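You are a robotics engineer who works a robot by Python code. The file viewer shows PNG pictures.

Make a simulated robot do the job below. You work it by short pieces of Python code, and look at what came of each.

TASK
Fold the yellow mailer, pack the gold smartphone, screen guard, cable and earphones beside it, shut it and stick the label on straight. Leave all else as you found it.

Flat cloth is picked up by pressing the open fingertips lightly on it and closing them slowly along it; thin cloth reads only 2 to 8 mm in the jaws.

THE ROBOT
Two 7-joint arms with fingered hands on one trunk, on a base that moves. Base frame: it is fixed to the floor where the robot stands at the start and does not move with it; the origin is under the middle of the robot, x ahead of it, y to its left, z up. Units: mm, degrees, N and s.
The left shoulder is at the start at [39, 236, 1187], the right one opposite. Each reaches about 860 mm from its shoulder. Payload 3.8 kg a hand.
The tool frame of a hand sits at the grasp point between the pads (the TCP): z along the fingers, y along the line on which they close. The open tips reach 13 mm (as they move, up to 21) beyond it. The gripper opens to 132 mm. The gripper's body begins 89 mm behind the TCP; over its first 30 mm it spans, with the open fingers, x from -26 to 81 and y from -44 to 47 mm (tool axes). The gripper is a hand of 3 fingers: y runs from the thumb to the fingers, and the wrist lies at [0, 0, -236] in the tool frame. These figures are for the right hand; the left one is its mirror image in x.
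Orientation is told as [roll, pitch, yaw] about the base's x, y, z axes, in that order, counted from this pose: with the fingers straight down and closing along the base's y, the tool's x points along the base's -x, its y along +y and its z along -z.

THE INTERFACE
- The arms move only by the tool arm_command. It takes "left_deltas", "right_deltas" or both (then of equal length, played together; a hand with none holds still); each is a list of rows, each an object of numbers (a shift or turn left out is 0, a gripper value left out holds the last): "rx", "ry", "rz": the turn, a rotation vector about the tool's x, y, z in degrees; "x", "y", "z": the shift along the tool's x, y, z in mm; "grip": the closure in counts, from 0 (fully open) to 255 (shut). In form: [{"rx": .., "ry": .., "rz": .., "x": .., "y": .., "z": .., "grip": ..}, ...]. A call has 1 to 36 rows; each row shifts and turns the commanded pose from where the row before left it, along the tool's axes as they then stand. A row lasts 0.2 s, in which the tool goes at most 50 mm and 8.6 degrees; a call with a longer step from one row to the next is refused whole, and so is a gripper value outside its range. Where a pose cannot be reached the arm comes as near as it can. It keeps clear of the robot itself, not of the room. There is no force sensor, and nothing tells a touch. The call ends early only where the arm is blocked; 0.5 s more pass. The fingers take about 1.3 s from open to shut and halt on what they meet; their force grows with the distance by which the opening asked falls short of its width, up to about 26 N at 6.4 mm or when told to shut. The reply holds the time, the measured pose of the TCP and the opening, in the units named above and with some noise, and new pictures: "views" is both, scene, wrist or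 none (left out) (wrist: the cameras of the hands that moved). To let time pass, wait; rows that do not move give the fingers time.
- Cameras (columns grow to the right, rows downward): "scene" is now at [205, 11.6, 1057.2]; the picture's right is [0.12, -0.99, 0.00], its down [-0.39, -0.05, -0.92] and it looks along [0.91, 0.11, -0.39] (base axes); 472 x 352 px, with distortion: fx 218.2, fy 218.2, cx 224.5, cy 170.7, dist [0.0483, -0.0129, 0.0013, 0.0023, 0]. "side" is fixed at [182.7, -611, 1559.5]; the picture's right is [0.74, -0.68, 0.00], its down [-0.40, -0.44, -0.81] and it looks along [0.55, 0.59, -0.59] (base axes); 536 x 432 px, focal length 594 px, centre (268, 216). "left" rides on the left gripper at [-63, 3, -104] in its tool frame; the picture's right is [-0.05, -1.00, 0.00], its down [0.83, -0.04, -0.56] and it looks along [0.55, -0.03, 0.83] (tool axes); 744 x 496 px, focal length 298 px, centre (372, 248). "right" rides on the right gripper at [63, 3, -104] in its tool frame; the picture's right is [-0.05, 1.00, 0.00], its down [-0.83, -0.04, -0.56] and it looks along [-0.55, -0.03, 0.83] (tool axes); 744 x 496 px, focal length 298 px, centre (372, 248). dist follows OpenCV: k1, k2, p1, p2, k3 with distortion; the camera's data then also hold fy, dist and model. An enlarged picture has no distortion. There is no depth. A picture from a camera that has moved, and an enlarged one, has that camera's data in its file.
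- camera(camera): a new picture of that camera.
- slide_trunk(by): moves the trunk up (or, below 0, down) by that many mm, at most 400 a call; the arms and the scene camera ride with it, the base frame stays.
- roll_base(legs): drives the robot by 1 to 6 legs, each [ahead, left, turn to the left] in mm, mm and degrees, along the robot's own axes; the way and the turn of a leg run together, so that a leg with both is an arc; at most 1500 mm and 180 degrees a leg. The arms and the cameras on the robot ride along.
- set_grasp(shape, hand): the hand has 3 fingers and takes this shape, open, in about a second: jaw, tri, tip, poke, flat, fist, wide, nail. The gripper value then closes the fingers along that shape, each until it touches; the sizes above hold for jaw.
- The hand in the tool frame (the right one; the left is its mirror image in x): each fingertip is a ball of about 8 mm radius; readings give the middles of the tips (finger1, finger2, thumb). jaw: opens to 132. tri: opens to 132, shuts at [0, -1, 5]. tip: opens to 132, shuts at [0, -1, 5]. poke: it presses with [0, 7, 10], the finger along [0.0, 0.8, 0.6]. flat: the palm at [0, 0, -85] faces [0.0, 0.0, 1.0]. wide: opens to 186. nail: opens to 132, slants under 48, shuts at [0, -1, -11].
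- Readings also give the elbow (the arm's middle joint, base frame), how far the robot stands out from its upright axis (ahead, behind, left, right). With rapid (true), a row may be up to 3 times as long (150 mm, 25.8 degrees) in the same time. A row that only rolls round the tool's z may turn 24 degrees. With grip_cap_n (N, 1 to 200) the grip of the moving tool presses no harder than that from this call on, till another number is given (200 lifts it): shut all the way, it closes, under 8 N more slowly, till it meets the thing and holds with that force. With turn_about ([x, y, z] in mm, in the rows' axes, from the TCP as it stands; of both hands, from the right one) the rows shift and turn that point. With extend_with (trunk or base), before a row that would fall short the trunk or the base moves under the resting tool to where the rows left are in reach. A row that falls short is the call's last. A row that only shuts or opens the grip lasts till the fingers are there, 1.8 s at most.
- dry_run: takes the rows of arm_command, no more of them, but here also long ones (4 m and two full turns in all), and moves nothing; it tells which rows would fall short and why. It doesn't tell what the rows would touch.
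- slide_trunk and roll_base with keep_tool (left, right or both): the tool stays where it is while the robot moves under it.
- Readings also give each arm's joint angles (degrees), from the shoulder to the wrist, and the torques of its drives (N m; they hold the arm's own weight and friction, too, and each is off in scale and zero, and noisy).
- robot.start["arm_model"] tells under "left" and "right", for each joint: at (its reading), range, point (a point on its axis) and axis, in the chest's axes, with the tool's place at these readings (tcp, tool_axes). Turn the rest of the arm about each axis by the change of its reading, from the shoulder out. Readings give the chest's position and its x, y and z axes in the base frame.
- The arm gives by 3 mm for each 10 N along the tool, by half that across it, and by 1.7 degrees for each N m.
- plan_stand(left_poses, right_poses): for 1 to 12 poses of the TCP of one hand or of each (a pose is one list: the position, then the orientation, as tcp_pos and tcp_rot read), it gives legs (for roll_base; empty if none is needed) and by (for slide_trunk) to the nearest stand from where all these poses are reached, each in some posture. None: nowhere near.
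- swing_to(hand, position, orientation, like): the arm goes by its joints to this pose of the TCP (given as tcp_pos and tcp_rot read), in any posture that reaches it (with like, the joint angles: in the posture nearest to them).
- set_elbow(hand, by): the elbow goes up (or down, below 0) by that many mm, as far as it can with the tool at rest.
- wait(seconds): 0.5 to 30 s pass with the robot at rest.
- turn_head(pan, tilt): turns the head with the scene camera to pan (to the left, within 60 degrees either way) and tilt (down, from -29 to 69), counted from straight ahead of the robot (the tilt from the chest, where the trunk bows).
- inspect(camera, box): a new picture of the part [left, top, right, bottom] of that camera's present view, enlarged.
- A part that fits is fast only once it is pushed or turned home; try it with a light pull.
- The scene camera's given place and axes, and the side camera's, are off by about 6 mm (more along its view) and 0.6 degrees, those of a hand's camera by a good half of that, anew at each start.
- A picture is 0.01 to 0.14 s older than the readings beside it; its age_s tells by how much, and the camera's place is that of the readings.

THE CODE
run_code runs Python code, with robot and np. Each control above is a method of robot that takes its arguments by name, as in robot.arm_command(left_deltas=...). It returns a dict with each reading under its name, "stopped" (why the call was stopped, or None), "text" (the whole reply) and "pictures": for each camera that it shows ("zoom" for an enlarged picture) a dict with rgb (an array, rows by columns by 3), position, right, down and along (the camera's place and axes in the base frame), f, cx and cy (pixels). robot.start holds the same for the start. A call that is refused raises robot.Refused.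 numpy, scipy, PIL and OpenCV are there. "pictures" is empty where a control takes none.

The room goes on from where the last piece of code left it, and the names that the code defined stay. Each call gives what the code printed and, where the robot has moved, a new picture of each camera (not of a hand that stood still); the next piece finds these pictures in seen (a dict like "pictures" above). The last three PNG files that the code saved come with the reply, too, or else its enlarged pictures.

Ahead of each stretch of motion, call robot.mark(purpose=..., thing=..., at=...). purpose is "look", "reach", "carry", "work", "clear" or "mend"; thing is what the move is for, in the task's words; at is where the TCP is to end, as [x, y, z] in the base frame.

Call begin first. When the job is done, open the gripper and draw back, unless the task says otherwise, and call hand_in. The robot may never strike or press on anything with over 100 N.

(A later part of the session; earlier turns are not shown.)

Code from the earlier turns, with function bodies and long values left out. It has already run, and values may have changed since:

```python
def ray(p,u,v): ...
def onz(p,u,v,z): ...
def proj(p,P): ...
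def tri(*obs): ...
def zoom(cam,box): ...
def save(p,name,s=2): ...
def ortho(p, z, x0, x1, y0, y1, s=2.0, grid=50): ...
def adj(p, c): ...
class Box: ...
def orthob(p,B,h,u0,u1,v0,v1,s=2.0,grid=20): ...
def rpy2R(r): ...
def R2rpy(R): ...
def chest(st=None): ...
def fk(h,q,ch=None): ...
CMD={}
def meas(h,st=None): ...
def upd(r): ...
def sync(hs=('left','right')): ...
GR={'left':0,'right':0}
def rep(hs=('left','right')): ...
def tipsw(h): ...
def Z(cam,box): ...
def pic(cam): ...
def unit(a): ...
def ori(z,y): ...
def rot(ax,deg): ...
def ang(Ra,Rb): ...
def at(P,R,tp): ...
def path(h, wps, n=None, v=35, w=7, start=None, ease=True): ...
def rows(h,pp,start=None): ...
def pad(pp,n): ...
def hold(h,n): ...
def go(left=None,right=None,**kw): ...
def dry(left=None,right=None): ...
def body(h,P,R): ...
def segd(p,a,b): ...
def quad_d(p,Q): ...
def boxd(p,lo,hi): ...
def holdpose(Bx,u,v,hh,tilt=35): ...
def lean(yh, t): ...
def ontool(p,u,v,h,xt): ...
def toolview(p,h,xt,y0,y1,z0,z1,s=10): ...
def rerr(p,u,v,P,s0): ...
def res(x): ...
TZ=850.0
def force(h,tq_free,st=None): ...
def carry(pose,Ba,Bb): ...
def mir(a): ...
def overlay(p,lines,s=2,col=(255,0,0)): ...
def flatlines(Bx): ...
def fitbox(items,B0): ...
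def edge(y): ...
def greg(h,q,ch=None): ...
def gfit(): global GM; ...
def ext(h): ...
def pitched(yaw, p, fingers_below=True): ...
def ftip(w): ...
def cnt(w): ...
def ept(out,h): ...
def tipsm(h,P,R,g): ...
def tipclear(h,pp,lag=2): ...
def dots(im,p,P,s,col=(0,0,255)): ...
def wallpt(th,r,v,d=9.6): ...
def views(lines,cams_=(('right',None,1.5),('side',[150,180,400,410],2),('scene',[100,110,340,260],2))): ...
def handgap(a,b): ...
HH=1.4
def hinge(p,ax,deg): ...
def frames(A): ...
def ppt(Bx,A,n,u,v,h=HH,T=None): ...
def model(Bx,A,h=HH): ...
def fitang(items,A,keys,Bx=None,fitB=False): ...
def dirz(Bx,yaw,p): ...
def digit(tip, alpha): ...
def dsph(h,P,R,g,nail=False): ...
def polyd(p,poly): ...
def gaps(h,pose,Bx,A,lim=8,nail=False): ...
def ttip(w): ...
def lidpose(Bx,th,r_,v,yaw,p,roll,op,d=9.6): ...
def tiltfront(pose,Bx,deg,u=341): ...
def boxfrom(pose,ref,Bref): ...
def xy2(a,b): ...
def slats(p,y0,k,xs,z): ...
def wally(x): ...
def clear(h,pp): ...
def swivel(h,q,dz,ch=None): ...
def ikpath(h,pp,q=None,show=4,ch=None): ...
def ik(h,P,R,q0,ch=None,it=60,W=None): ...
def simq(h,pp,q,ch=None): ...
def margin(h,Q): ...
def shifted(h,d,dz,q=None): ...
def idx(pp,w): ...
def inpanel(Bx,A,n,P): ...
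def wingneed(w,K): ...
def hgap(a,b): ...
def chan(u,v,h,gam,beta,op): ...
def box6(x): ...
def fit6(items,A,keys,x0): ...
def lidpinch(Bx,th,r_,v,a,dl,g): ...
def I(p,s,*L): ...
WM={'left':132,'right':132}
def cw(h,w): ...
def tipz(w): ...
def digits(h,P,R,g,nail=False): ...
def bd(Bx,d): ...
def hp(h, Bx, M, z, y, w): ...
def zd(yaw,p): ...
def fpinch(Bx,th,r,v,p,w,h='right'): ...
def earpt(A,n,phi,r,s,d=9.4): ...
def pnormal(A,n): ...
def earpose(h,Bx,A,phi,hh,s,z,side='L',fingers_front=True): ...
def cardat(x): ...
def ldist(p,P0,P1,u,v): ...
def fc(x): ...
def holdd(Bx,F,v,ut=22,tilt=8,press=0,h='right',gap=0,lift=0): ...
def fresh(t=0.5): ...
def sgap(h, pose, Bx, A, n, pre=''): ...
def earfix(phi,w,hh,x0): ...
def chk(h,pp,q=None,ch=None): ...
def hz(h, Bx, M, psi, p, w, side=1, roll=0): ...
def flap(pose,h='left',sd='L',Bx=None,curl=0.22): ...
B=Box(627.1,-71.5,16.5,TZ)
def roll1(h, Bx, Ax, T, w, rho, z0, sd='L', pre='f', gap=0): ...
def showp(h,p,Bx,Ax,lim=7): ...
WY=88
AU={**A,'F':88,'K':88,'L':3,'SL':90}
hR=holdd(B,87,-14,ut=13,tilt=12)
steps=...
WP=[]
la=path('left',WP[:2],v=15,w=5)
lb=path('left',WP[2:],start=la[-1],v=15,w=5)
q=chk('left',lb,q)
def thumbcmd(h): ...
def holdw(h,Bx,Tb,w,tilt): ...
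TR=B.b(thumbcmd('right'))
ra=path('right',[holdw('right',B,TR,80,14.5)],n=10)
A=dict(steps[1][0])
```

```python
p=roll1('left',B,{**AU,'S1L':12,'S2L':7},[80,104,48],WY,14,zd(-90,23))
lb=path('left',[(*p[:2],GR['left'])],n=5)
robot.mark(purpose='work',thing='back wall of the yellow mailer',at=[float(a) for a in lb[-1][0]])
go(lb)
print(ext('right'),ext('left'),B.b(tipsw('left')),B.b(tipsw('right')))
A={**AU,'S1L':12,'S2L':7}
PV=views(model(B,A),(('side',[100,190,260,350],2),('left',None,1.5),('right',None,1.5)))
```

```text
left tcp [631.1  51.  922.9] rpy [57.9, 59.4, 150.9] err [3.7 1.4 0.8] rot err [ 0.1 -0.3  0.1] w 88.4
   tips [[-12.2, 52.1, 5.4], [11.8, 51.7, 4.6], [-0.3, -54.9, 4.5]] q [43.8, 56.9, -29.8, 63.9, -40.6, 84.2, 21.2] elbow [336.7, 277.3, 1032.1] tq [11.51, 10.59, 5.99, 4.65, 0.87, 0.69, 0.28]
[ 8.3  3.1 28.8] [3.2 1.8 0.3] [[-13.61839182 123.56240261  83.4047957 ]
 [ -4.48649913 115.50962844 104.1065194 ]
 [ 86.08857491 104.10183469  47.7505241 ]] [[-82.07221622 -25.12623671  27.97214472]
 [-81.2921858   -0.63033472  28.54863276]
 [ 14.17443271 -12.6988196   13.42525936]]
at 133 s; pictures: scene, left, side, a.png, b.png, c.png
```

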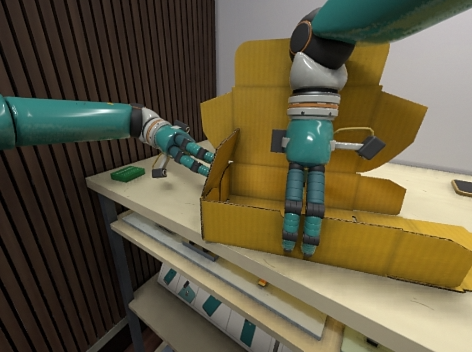

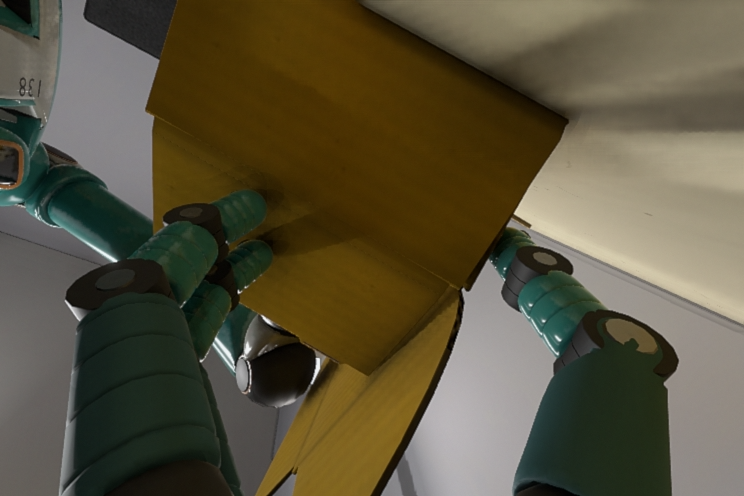

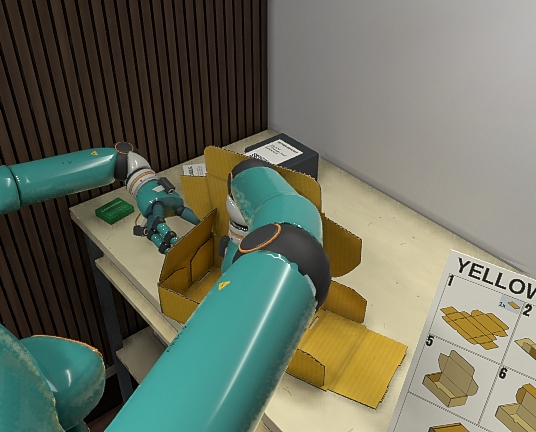

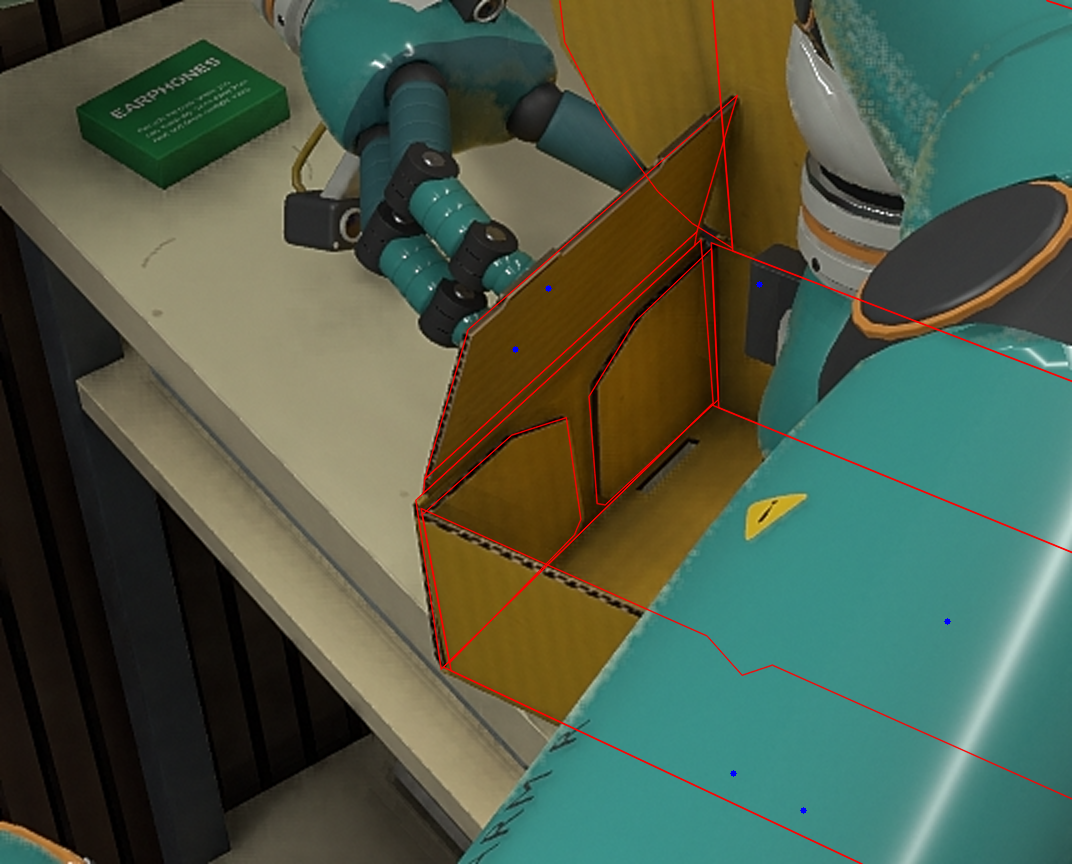

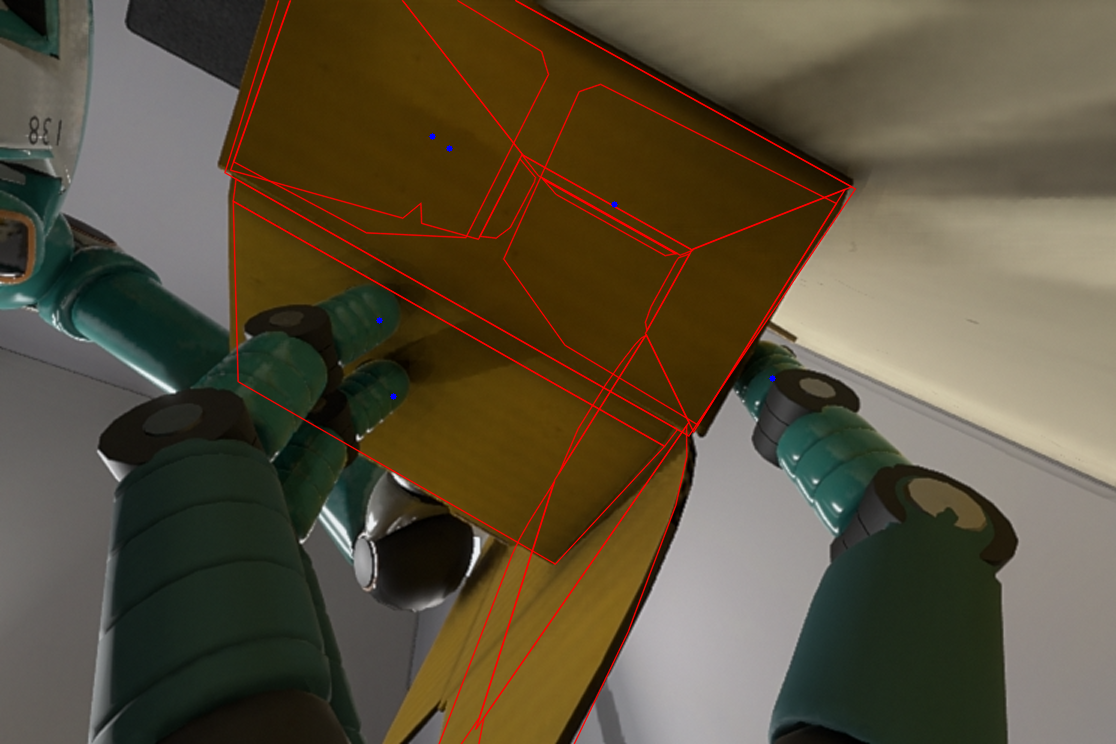

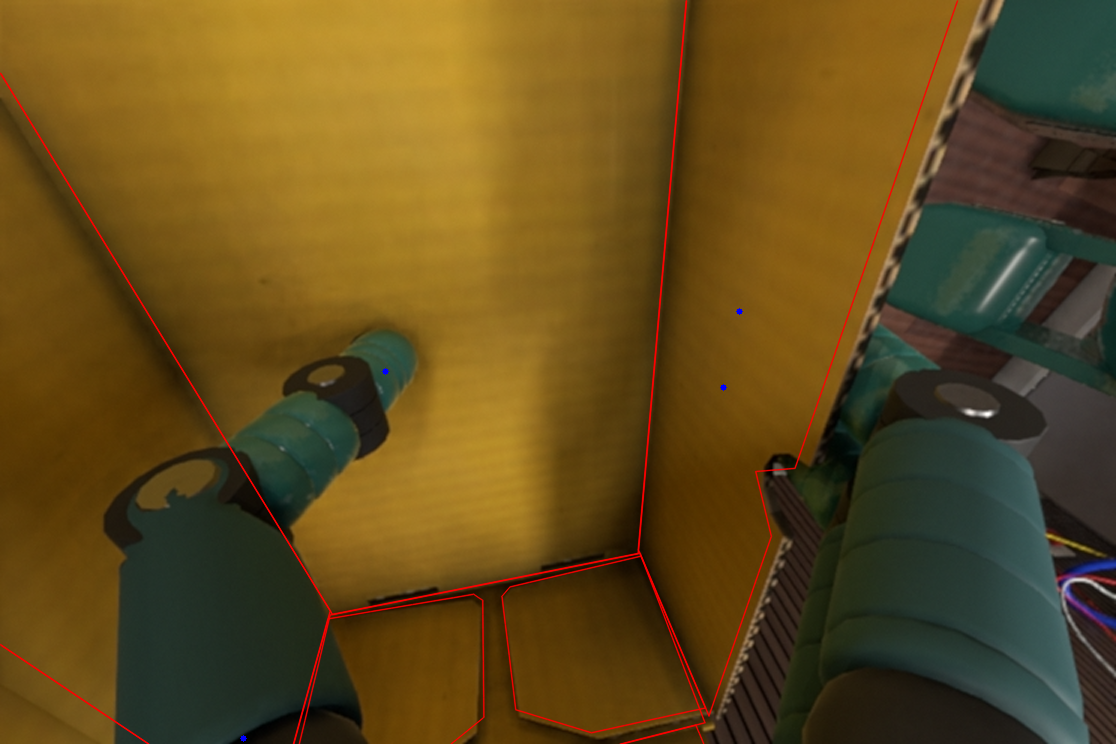

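```python
WP=[]
for Ax,T,rho,z0 in steps[3:]:
    p=roll1('left',B,Ax,[79,104,48],WY,rho,z0);WP.append((*p[:2],GR['left']))
lb=path('left',WP,v=10,w=4);chk('left',lb)
robot.mark(purpose='work',thing='left inner wall of the yellow mailer',at=[float(a) for a in lb[-1][0]])
go(lb)
print(ext('right'),ext('left'),B.b(tipsw('left')),B.b(tipsw('right')))
A=dict(steps[-1][0])
PV=views(model(B,A),(('side',[130,200,250,320],2),('left',None,1.5),('scene',[170,130,290,250],2)))
```

```text
left n 8 err 0.0 margin (34, 6) elbow-wall 44 wrist-wall 82 wrist-head 446 maxdq 6.0 q [ 35.  70. -32.  95. -52.  48.  43.] elbow [ 282.  325. 1072.]
left tcp [631.5  29.7 920.6] rpy [35.1, 54.1, 150.9] err [1.7 1.  2.6] rot err [-0.4 -0.4  0.2] w 87.7
   tips [[-12.0, 50.3, 6.0], [12.2, 52.4, 5.2], [0.2, -52.9, 3.7]] q [34.8, 70.1, -31.3, 95.2, -51.9, 48.4, 42.5] elbow [283.0, 325.7, 1071.6] tq [8.8, 10.95, 6.48, 3.88, 0.33, 0.3, 0.13]
[ 8.4  2.5 28.5] [2.9 0.8 2.1] [[-17.43961031  83.50128423  74.96056744]
 [ -9.46544318  73.56016775  95.65541853]
 [ 81.40075168 105.13572432  51.15082485]] [[-82.40598784 -25.5488435   27.97214472]
 [-82.22203649  -2.15831212  29.15924357]
 [ 12.20070185 -13.81608777  12.81045917]]
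at 135 s; pictures: scene, left, side, a.png, b.png, c.png
```

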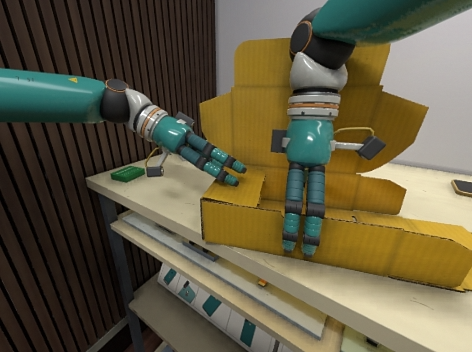

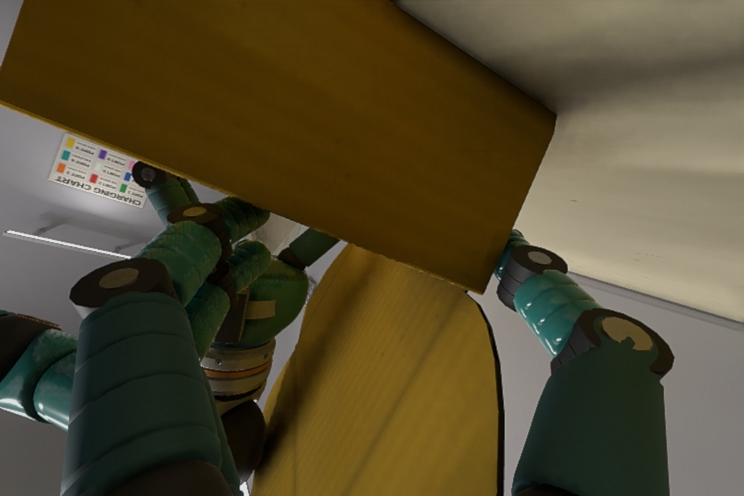

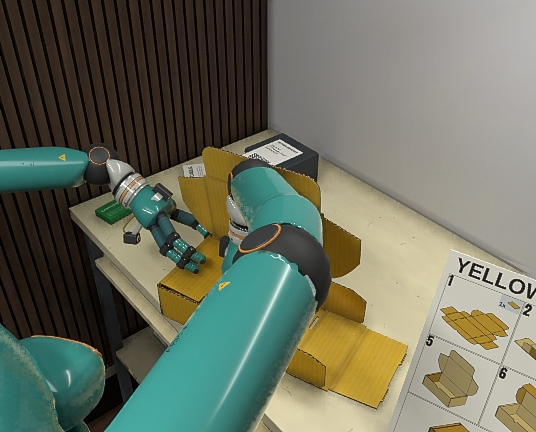

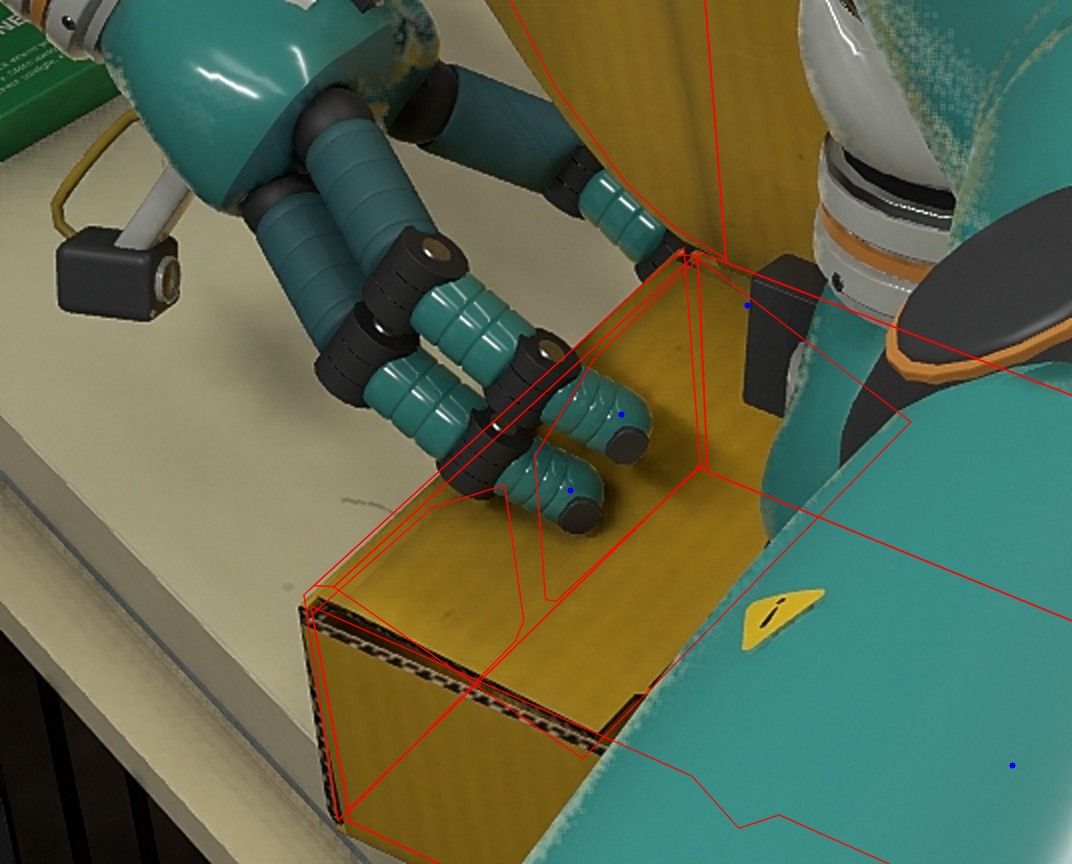

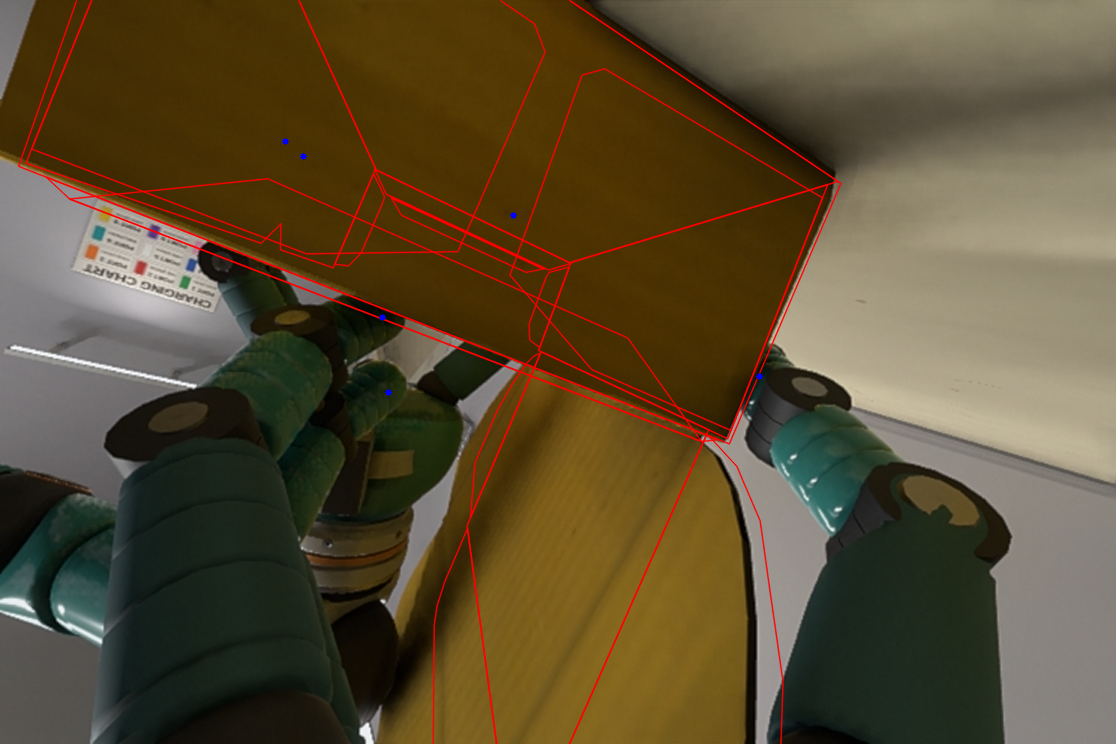

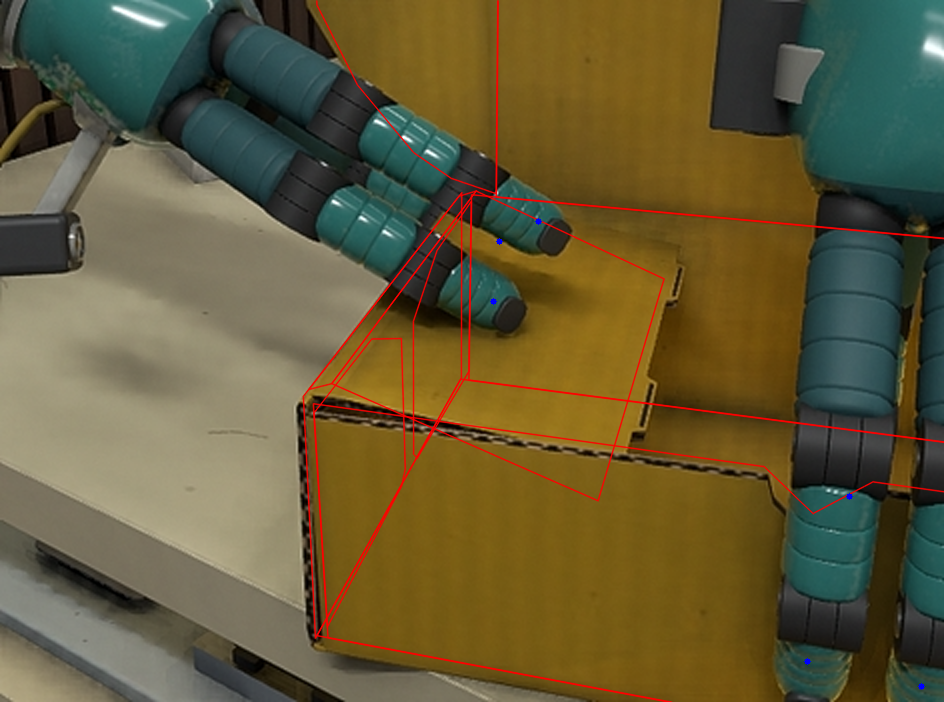

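```python
psd=PV['side'];ps=PV['scene']
it=I(ps,2,(681,247,('S2L',65.5,259.3,0)),(657,381,('S2L',-23,262,0)),(681,266,('S2L',52,262,0)),(313,396,('S1L',-68.5,188,0)),(303,408,('F',-140,113)),(766,474,('F',-140,11)))
it+=I(psd,2,(600,733,('S2L',-65.5,259.3,0)),(640,693,('S2L',-52,259.3,0)),(321,598,('S2L',-68.5,192,0)),(683,249,('SL',72,185.7)))
A1=fitang(it,{**A,'S1L':85,'S2L':10},['S1L','S2L','F','SL'],B)
A={**A,'S1L':88,'S2L':9,'K':87,'L':10}
def wedge(h,Bx,Ax,u,rho,ht,sd='L',ut=None,z0=None,pre='f',dw=0):
    sv=1 if sd=='L' else -1;T=frames(Ax)
    Tt=(T['S'+sd]@np.array([u if ut is None else ut,sv*(116+ht-HH),-8,1]))[:3]
    def mk(d):
        Fm=(T['S2'+sd]@np.array([u,sv*(192+rho),HH-d,1]))[:3];y=unit(Fm-Tt)
        z=np.cross(y,[sv,0,0]) if z0 is None else np.array(z0,float)
        if z0 is None and z[2]>0: z=-z
        z=unit(z-y*(z@y));return hp(h,Bx,(Fm+Tt)/2,z,y,np.linalg.norm(Fm-Tt)-17+dw)
    d=9.4
    if z0 is not None:
        for k in range(5):
            g=sgap(h,mk(d),Bx,Ax,'S2'+sd,pre)[0]
            if g<40: d-=g
    return mk(d)
UP_=-8
A2={**A,'S1L':90,'S2L':12}
WP=[roll1('left',B,A2,[82,127,47],WY,34,zd(-80,32)),
 wedge('left',B,A2,-14,42,38,ut=58,z0=zd(-72,40)),wedge('left',B,A2,-11,47,28,ut=25,z0=zd(-80,48)),wedge('left',B,{**A2,'S2L':15},UP_,50,22)]
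for p in WP: print(round(186*(1-p[2]/255)),end=' ');showp('left',p,B,A2,7)
la=path('left',WP,v=15,w=6);q=chk('left',la);clear('left',la)
for p in la: print(round(sgap('left',p,B,A2,'S2L','f')[0],1),gaps('left',p,B,A2,3))
W2=[wedge('left',B,{**A2,'S2L':a},UP_,r_,ht) for a,r_,ht in ((35,51,21),(55,52,20),(75,52,19),(90,52,19))]
for p in W2: print(round(186*(1-p[2]/255)),hgap(p,(*meas('right'),GR['right'])),end=' ');showp('left',p,B,A2|{'S2L':90},7)
lb=path('left',W2,start=la[-1],v=8,w=4);q=chk('left',lb,q)
```

```text
{'S1L': np.float64(110.3), 'S2L': np.float64(-12.8), 'F': np.float64(85.5), 'SL': np.float64(90.2)} [-0.7  0.6 -1.2 -0.5  0.5  0.4  1.8 -1.7  1.4  0.7 -0.6  0.2 -1.5 -0.9
 -2.2 -0.4  3.8  0.1  0.4 -0.2]
88 {'f1': [-7.0, 77.0, 74.0], 'f2': [6.0, 68.0, 91.0], 'th': [82.0, 127.0, 47.0]} z [ 0.26 -0.77 -0.58] {'SL': (6, 'th tip'), 'S2L': (0, 'f1 tip')}
86 {'f1': [-22.0, 69.0, 72.0], 'f2': [-6.0, 61.0, 88.0], 'th': [58.0, 125.0, 38.0]} z [ 0.24 -0.73 -0.64] {'EKL': (3, 'th tip'), 'SL': (0, 'th tip'), 'S2L': (0, 'f1 tip')}
71 {'f1': [-22.0, 64.0, 71.0], 'f2': [-0.0, 58.0, 79.0], 'th': [25.0, 125.0, 28.0]} z [ 0.13 -0.63 -0.76] {'EKL': (3, 'th tip'), 'SL': (0, 'th tip'), 'S2L': (0, 'f1 tip')}
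63 {'f1': [-20.0, 59.0, 67.0], 'f2': [4.0, 59.0, 67.0], 'th': [-8.0, 125.0, 22.0]} z [-0.   -0.56 -0.83] {'EFL': (3, 'th tip'), 'SL': (0, 'th tip'), 'S2L': (-3, 'f1 tip')}
left n 15 err 0.0 margin (31, 4) elbow-wall 28 wrist-wall 139 wrist-head 374 maxdq 12.0 q [ 59.  79. -58. 108. -75.  51. 140.] elbow [ 322.  323. 1154.]
left clear {'card': 347, 'printer': 182, 'table': 14, 'wall': 141}
-1.2 {'K': (0, 'th tip'), 'EKL': (1, 'th tip'), 'S2L': (-1, 'f1 tip')}
-0.9 {'K': (2, 'th tip'), 'S2L': (-1, 'f1 tip')}
-0.5 {'S2L': (0, 'f1 tip')}
-0.0 {'S2L': (0, 'f1 tip')}
0.2 {'SL': (1, 'th tip'), 'S2L': (0, 'f1 tip')}
0.1 {'SL': (0, 'th tip'), 'S2L': (0, 'f1 tip')}
0.4 {'SL': (0, 'th tip'), 'S2L': (0, 'f1 tip')}
0.5 {'SL': (0, 'th tip'), 'S2L': (1, 'f1 tip')}
0.3 {'SL': (0, 'th tip'), 'S2L': (0, 'f1 tip')}
0.0 {'SL': (0, 'th tip'), 'S2L': (0, 'f1 tip')}
-0.2 {'SL': (0, 'th tip'), 'S2L': (0, 'f1 tip')}
-0.6 {'SL': (0, 'th tip'), 'S2L': (-1, 'f1 tip')}
-1.2 {'SL': (0, 'th tip'), 'S2L': (-1, 'f1 tip')}
-1.9 {'SL': (0, 'th tip'), 'S2L': (-2, 'f1 tip')}
-2.6 {'SL': (0, 'th tip'), 'S2L': (-3, 'f1 tip')}
52 23 {'f1': [-20.0, 63.0, 50.0], 'f2': [4.0, 63.0, 50.0], 'th': [-8.0, 125.0, 21.0]} z [ 0.   -0.41 -0.91] {'EFL': (3, 'th tip'), 'SL': (0, 'th tip'), 'S2L': (6, 'th tip')}
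38 28 {'f1': [-20.0, 72.0, 34.0], 'f2': [4.0, 72.0, 34.0], 'th': [-8.0, 125.0, 20.0]} z [ 0.   -0.25 -0.97] {'EFL': (3, 'th tip'), 'SL': (0, 'th tip'), 'S2L': (6, 'th tip')}
21 36 {'f1': [-20.0, 87.0, 23.0], 'f2': [4.0, 87.0, 23.0], 'th': [-8.0, 125.0, 19.0]} z [ 0.   -0.11 -0.99] {'EFL': (3, 'th tip'), 'SL': (0, 'th tip'), 'S2L': (6, 'th tip')}
8 33 {'f1': [-20.0, 100.0, 19.0], 'f2': [4.0, 100.0, 19.0], 'th': [-8.0, 125.0, 19.0]} z [ 0. -0. -1.] {'EKL': (3, 'f2 tip'), 'EFL': (3, 'th tip'), 'SL': (0, 'th tip'), 'S2L': (0, 'f2 tip')}
left n 10 err 0.0 margin (8, 7) elbow-wall 48 wrist-wall 224 wrist-head 329 maxdq 4.0 q [ 77.  65. -72. 105. -95.  80. 163.] elbow [ 401.  264. 1162.]
at 135 s; pictures: none, as the robot has not moved
```

```python
def leanu(p,Bx,deg,h='left'):
    # lean the hand about its closing line through the tips (wrist toward the front for deg>0)
    P,R,g=p;M=P+R[:,2]*4.5
    for s in (1,-1):
        R2=rot(R[:,1],s*deg)@R
        if (R2[:,2]-R[:,2])@Bx.R[:,0]*np.sign(deg)>0: return (M-R2[:,2]*4.5,R2,g)
A2={**A,'S1L':98,'S2L':3}
for ln in (0,8,15):
    WP=[roll1('left',B,A2,[82,127,47],WY,34,zd(-80,32)),wedge('left',B,A2,-14,42,38,ut=58,z0=zd(-72,40)),wedge('left',B,A2,-11,47,28,ut=25,z0=zd(-74,48)),wedge('left',B,{**A2,'S2L':7},UP_,50,23)]
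    if ln: WP[-1]=leanu(WP[-1],B,ln*0.8)
    W2=[wedge('left',B,{**A2,'S1L':s1,'S2L':a},UP_,r_,ht) for s1,a,r_,ht in ((98,27,50,22),(98,47,50,21),(90,75,50,21),(90,90,50,21))]
    if ln: W2=[leanu(p,B,ln) for p in W2]
    la=path('left',WP,v=15,w=6);q=chk('left',la)
    lb=path('left',W2,start=la[-1],v=8,w=4);q=chk('left',lb,q);print(min(hgap(p,(*meas('right'),GR['right'])) for p in lb),gaps('left',lb[-1],B,{**A2,'S1L':90,'S2L':90},12))
```

```text
left n 15 err 0.0 margin (29, 4) elbow-wall 28 wrist-wall 139 wrist-head 367 maxdq 12.0 q [ 60.  79. -58. 108. -76.  52. 142.] elbow [ 325.  322. 1154.]
left n 10 err 0.0 margin (9, 7) elbow-wall 49 wrist-wall 227 wrist-head 329 maxdq 4.0 q [ 77.  65. -71. 105. -95.  81. 163.] elbow [ 401.  264. 1162.]
23 {'base': (10, 'f1 tip'), 'EKL': (3, 'f2 tip'), 'EFL': (3, 'th tip'), 'SL': (0, 'th tip'), 'S2L': (0, 'f2 tip')}
left n 14 err 0.1 margin (21, 7) elbow-wall 28 wrist-wall 139 wrist-head 354 maxdq 12.0 q [ 58.  81. -58. 115. -86.  46. 151.] elbow [ 313.  328. 1159.]
left n 10 err 0.0 margin (3, 7) elbow-wall 43 wrist-wall 237 wrist-head 298 maxdq 5.0 q [  70.   65.  -63.  113. -107.   84.  169.] elbow [ 388.  273. 1137.]
24 {'base': (9, 'f1 tip'), 'EKL': (3, 'f2 tip'), 'EFL': (3, 'th tip'), 'SL': (0, 'th tip'), 'S2L': (0, 'f2 tip'), 'table': (11, 'f1 tip')}
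left n 14 err 0.1 margin (10, 7) elbow-wall 28 wrist-wall 139 wrist-head 334 maxdq 12.0 q [ 57.  82. -58. 120. -98.  42. 161.] elbow [ 305.  332. 1161.]
left n 10 err 0.0 margin (3, 7) elbow-wall 39 wrist-wall 247 wrist-head 270 maxdq 9.0 q [  56.   60.  -47.  118. -121.   94.  169.] elbow [ 370.  271. 1077.]
23 {'base': (7, 'f1 tip'), 'EKL': (3, 'f2 tip'), 'EFL': (3, 'th tip'), 'SL': (0, 'th tip'), 'S2L': (0, 'f2 tip'), 'table': (10, 'f1 tip')}
at 135 s; pictures: none, as the robot has not moved
```

```python
WP=[roll1('left',B,A2,[82,127,47],WY,34,zd(-80,32)),wedge('left',B,A2,-14,42,38,ut=58,z0=zd(-72,40)),wedge('left',B,A2,-11,47,28,ut=25,z0=zd(-78,48)),wedge('left',B,{**A2,'S2L':9},UP_,50,22)]
WP[0]=(*WP[0][:2],GR['left']);WP[1]=(*WP[1][:2],GR['left'])
la=path('left',WP,v=15,w=6);la=pad(la,len(la)+2)
robot.mark(purpose='work',thing='left inner wall of the yellow mailer',at=[float(a) for a in la[-1][0]])
go(la,grip_cap_n=8)
print(ext('right'),ext('left'),B.b(tipsw('left')),B.b(tipsw('right')))
A={**A2,'S2L':9,'K':82}
PV=views(model(B,A),(('side',[130,200,250,320],2),('left',None,1.5),('scene',[170,130,290,250],2)))
```

```text
left tcp [594.2  17.5 897.3] rpy [32.9, 0.0, -163.5] err [1.7 0.4 0.2] rot err [-0.1 -0.  -0. ] w 63.1
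   tips [[-12.6, 40.9, 4.9], [12.2, 40.1, 4.9], [0.3, -40.0, 4.1]] q [58.1, 77.9, -55.5, 108.6, -77.5, 53.1, 142.1] elbow [326.0, 321.5, 1147.6] tq [10.17, 9.61, 7.56, 1.14, 0.07, -0.29, 0.19]
[ 8.2  3.  28.5] [ 0.4 -1.2  0.9] [[-18.8678036   57.67705398  65.40169767]
 [  5.9321964   58.34874987  64.96715811]
 [ -5.9678036  126.03684058  22.13058056]] [[-82.50186981 -25.52044197  28.07214472]
 [-82.31791846  -2.12991059  29.25924357]
 [ 14.34085819 -13.48759714  12.90155874]]
at 139 s; pictures: scene, left, side, a.png, b.png, c.png
```

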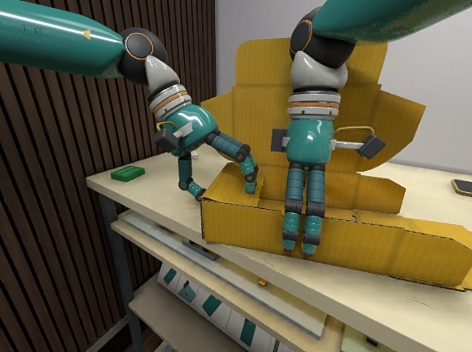

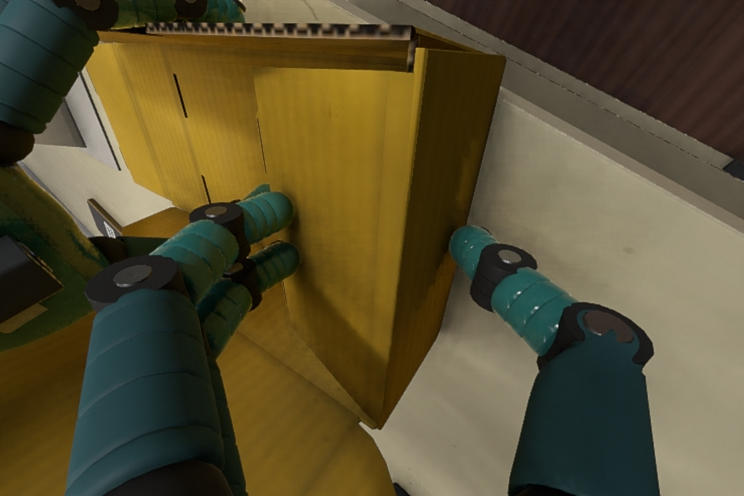

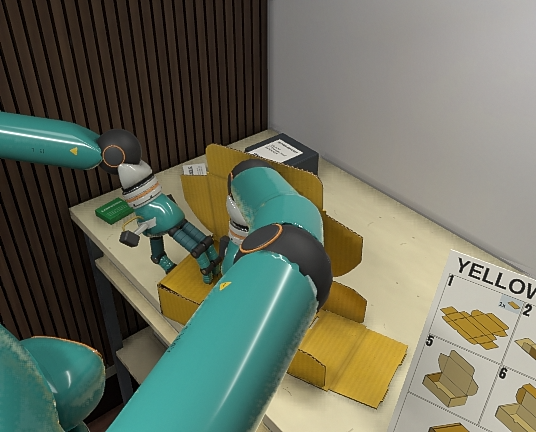

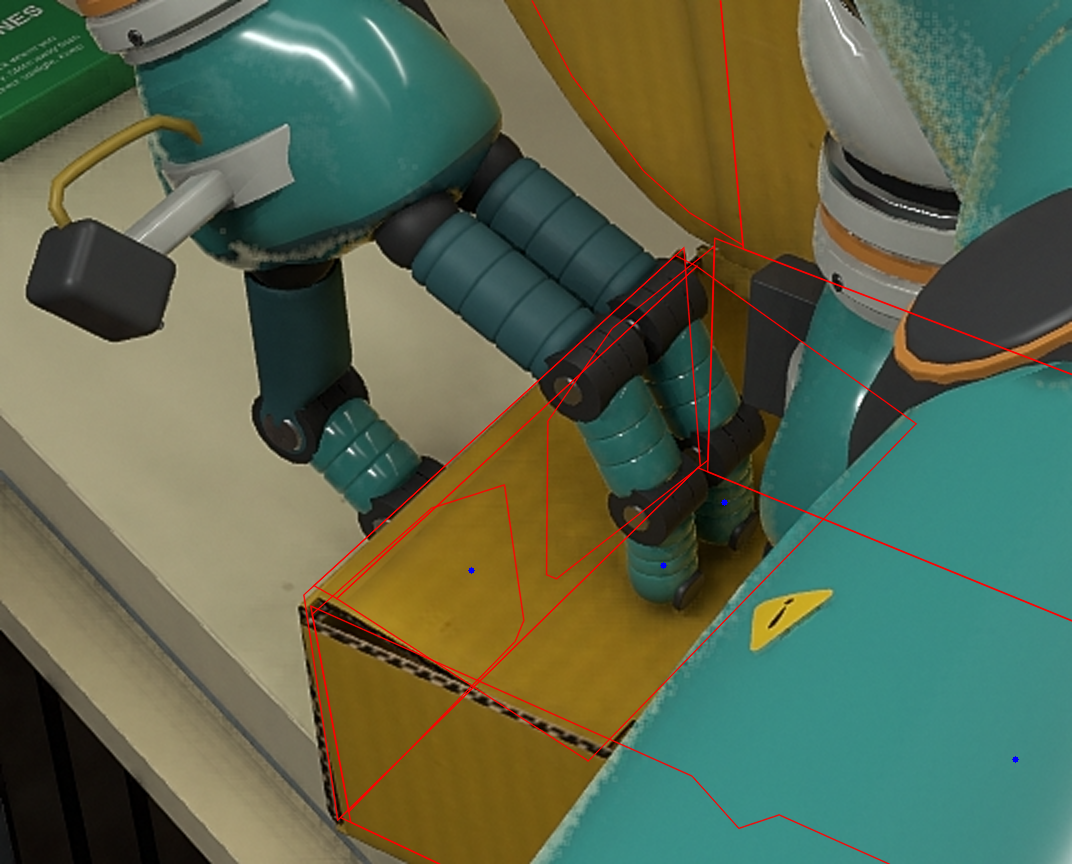

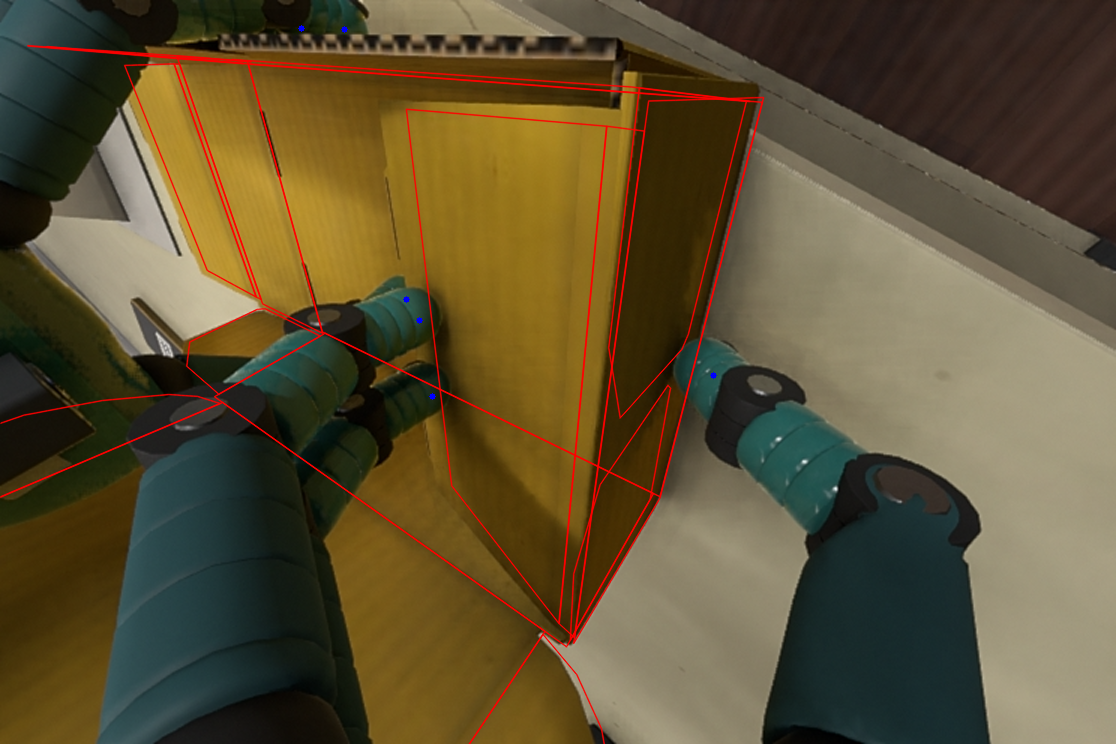

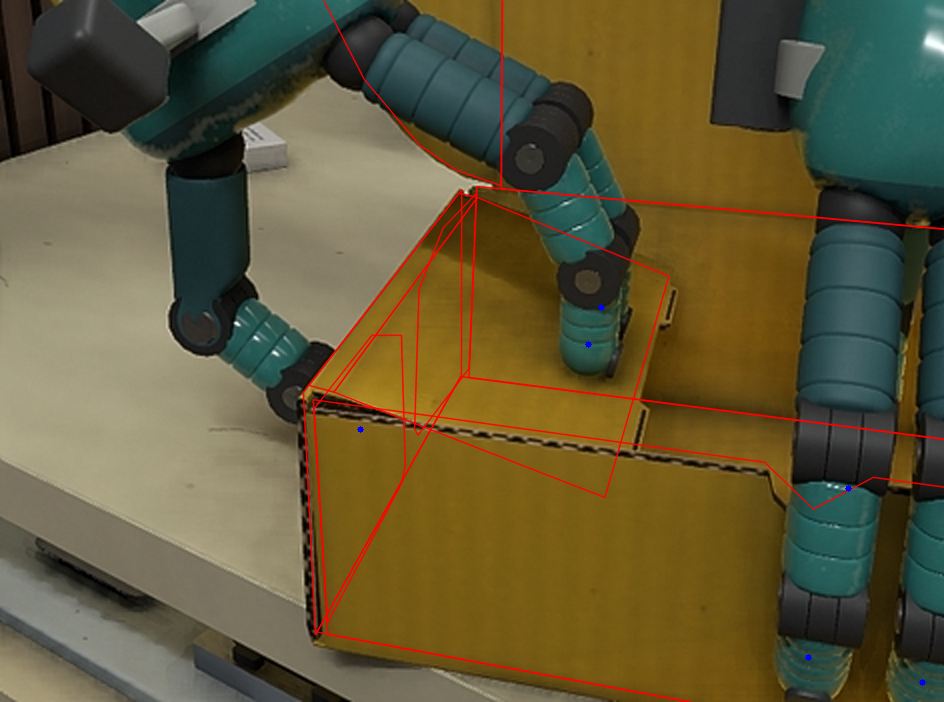

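```python
W2=[wedge('left',B,{**A2,'S1L':s1,'S2L':a},UP_,r_,ht) for s1,a,r_,ht in ((98,27,50,21),(98,47,50,19),(92,70,50,18))]
lb=path('left',W2,v=6,w=3);chk('left',lb);print([round(186*(1-p[2]/255)) for p in lb])
lb=pad(lb,len(lb)+2)
robot.mark(purpose='work',thing='left inner wall of the yellow mailer',at=[float(a) for a in lb[-1][0]])
go(lb,grip_cap_n=10)
print(ext('right'),ext('left'),B.b(tipsw('left')),B.b(tipsw('right')))
A={**A2,'S1L':92,'S2L':70,'K':85}
PV=views(model(B,A),(('side',[130,200,250,320],2),('left',None,1.5),('right',None,1.5)))
```

```text
left n 9 err 0.0 margin (14, 7) elbow-wall 48 wrist-wall 226 wrist-head 343 maxdq 2.0 q [ 70.  71. -64. 108. -92.  71. 158.] elbow [ 373.  289. 1153.]
[59, 57, 53, 49, 45, 40, 34, 29, 24]
left tcp [589.8  27.7 876.9] rpy [11.9, 0.3, -163.5] err [ 0.6 -0.4  0.4] rot err [-0.2 -0.4 -0. ] w 25.1
   tips [[-11.8, 20.2, 5.6], [11.8, 20.2, 4.8], [-0.4, -19.0, 3.0]] q [69.5, 70.7, -63.9, 108.0, -92.3, 71.3, 158.1] elbow [374.6, 290.5, 1151.2] tq [13.14, 6.93, 8.4, 2.64, 0.84, -0.24, 0.23]
[ 7.3  2.4 28.8] [ 3.2  1.5 -3.1] [[-19.3826104   84.78806512  25.52390787]
 [  4.21296734  84.95302847  26.43027308]
 [ -7.95376424 123.68174822  20.04459308]] [[-82.39967098 -25.54958167  28.15673057]
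 [-82.21400436  -2.15904748  29.34350689]
 [ 12.80150784 -13.12060412  13.43103639]]
at 142 s; pictures: scene, left, side, a.png, b.png, c.png
```

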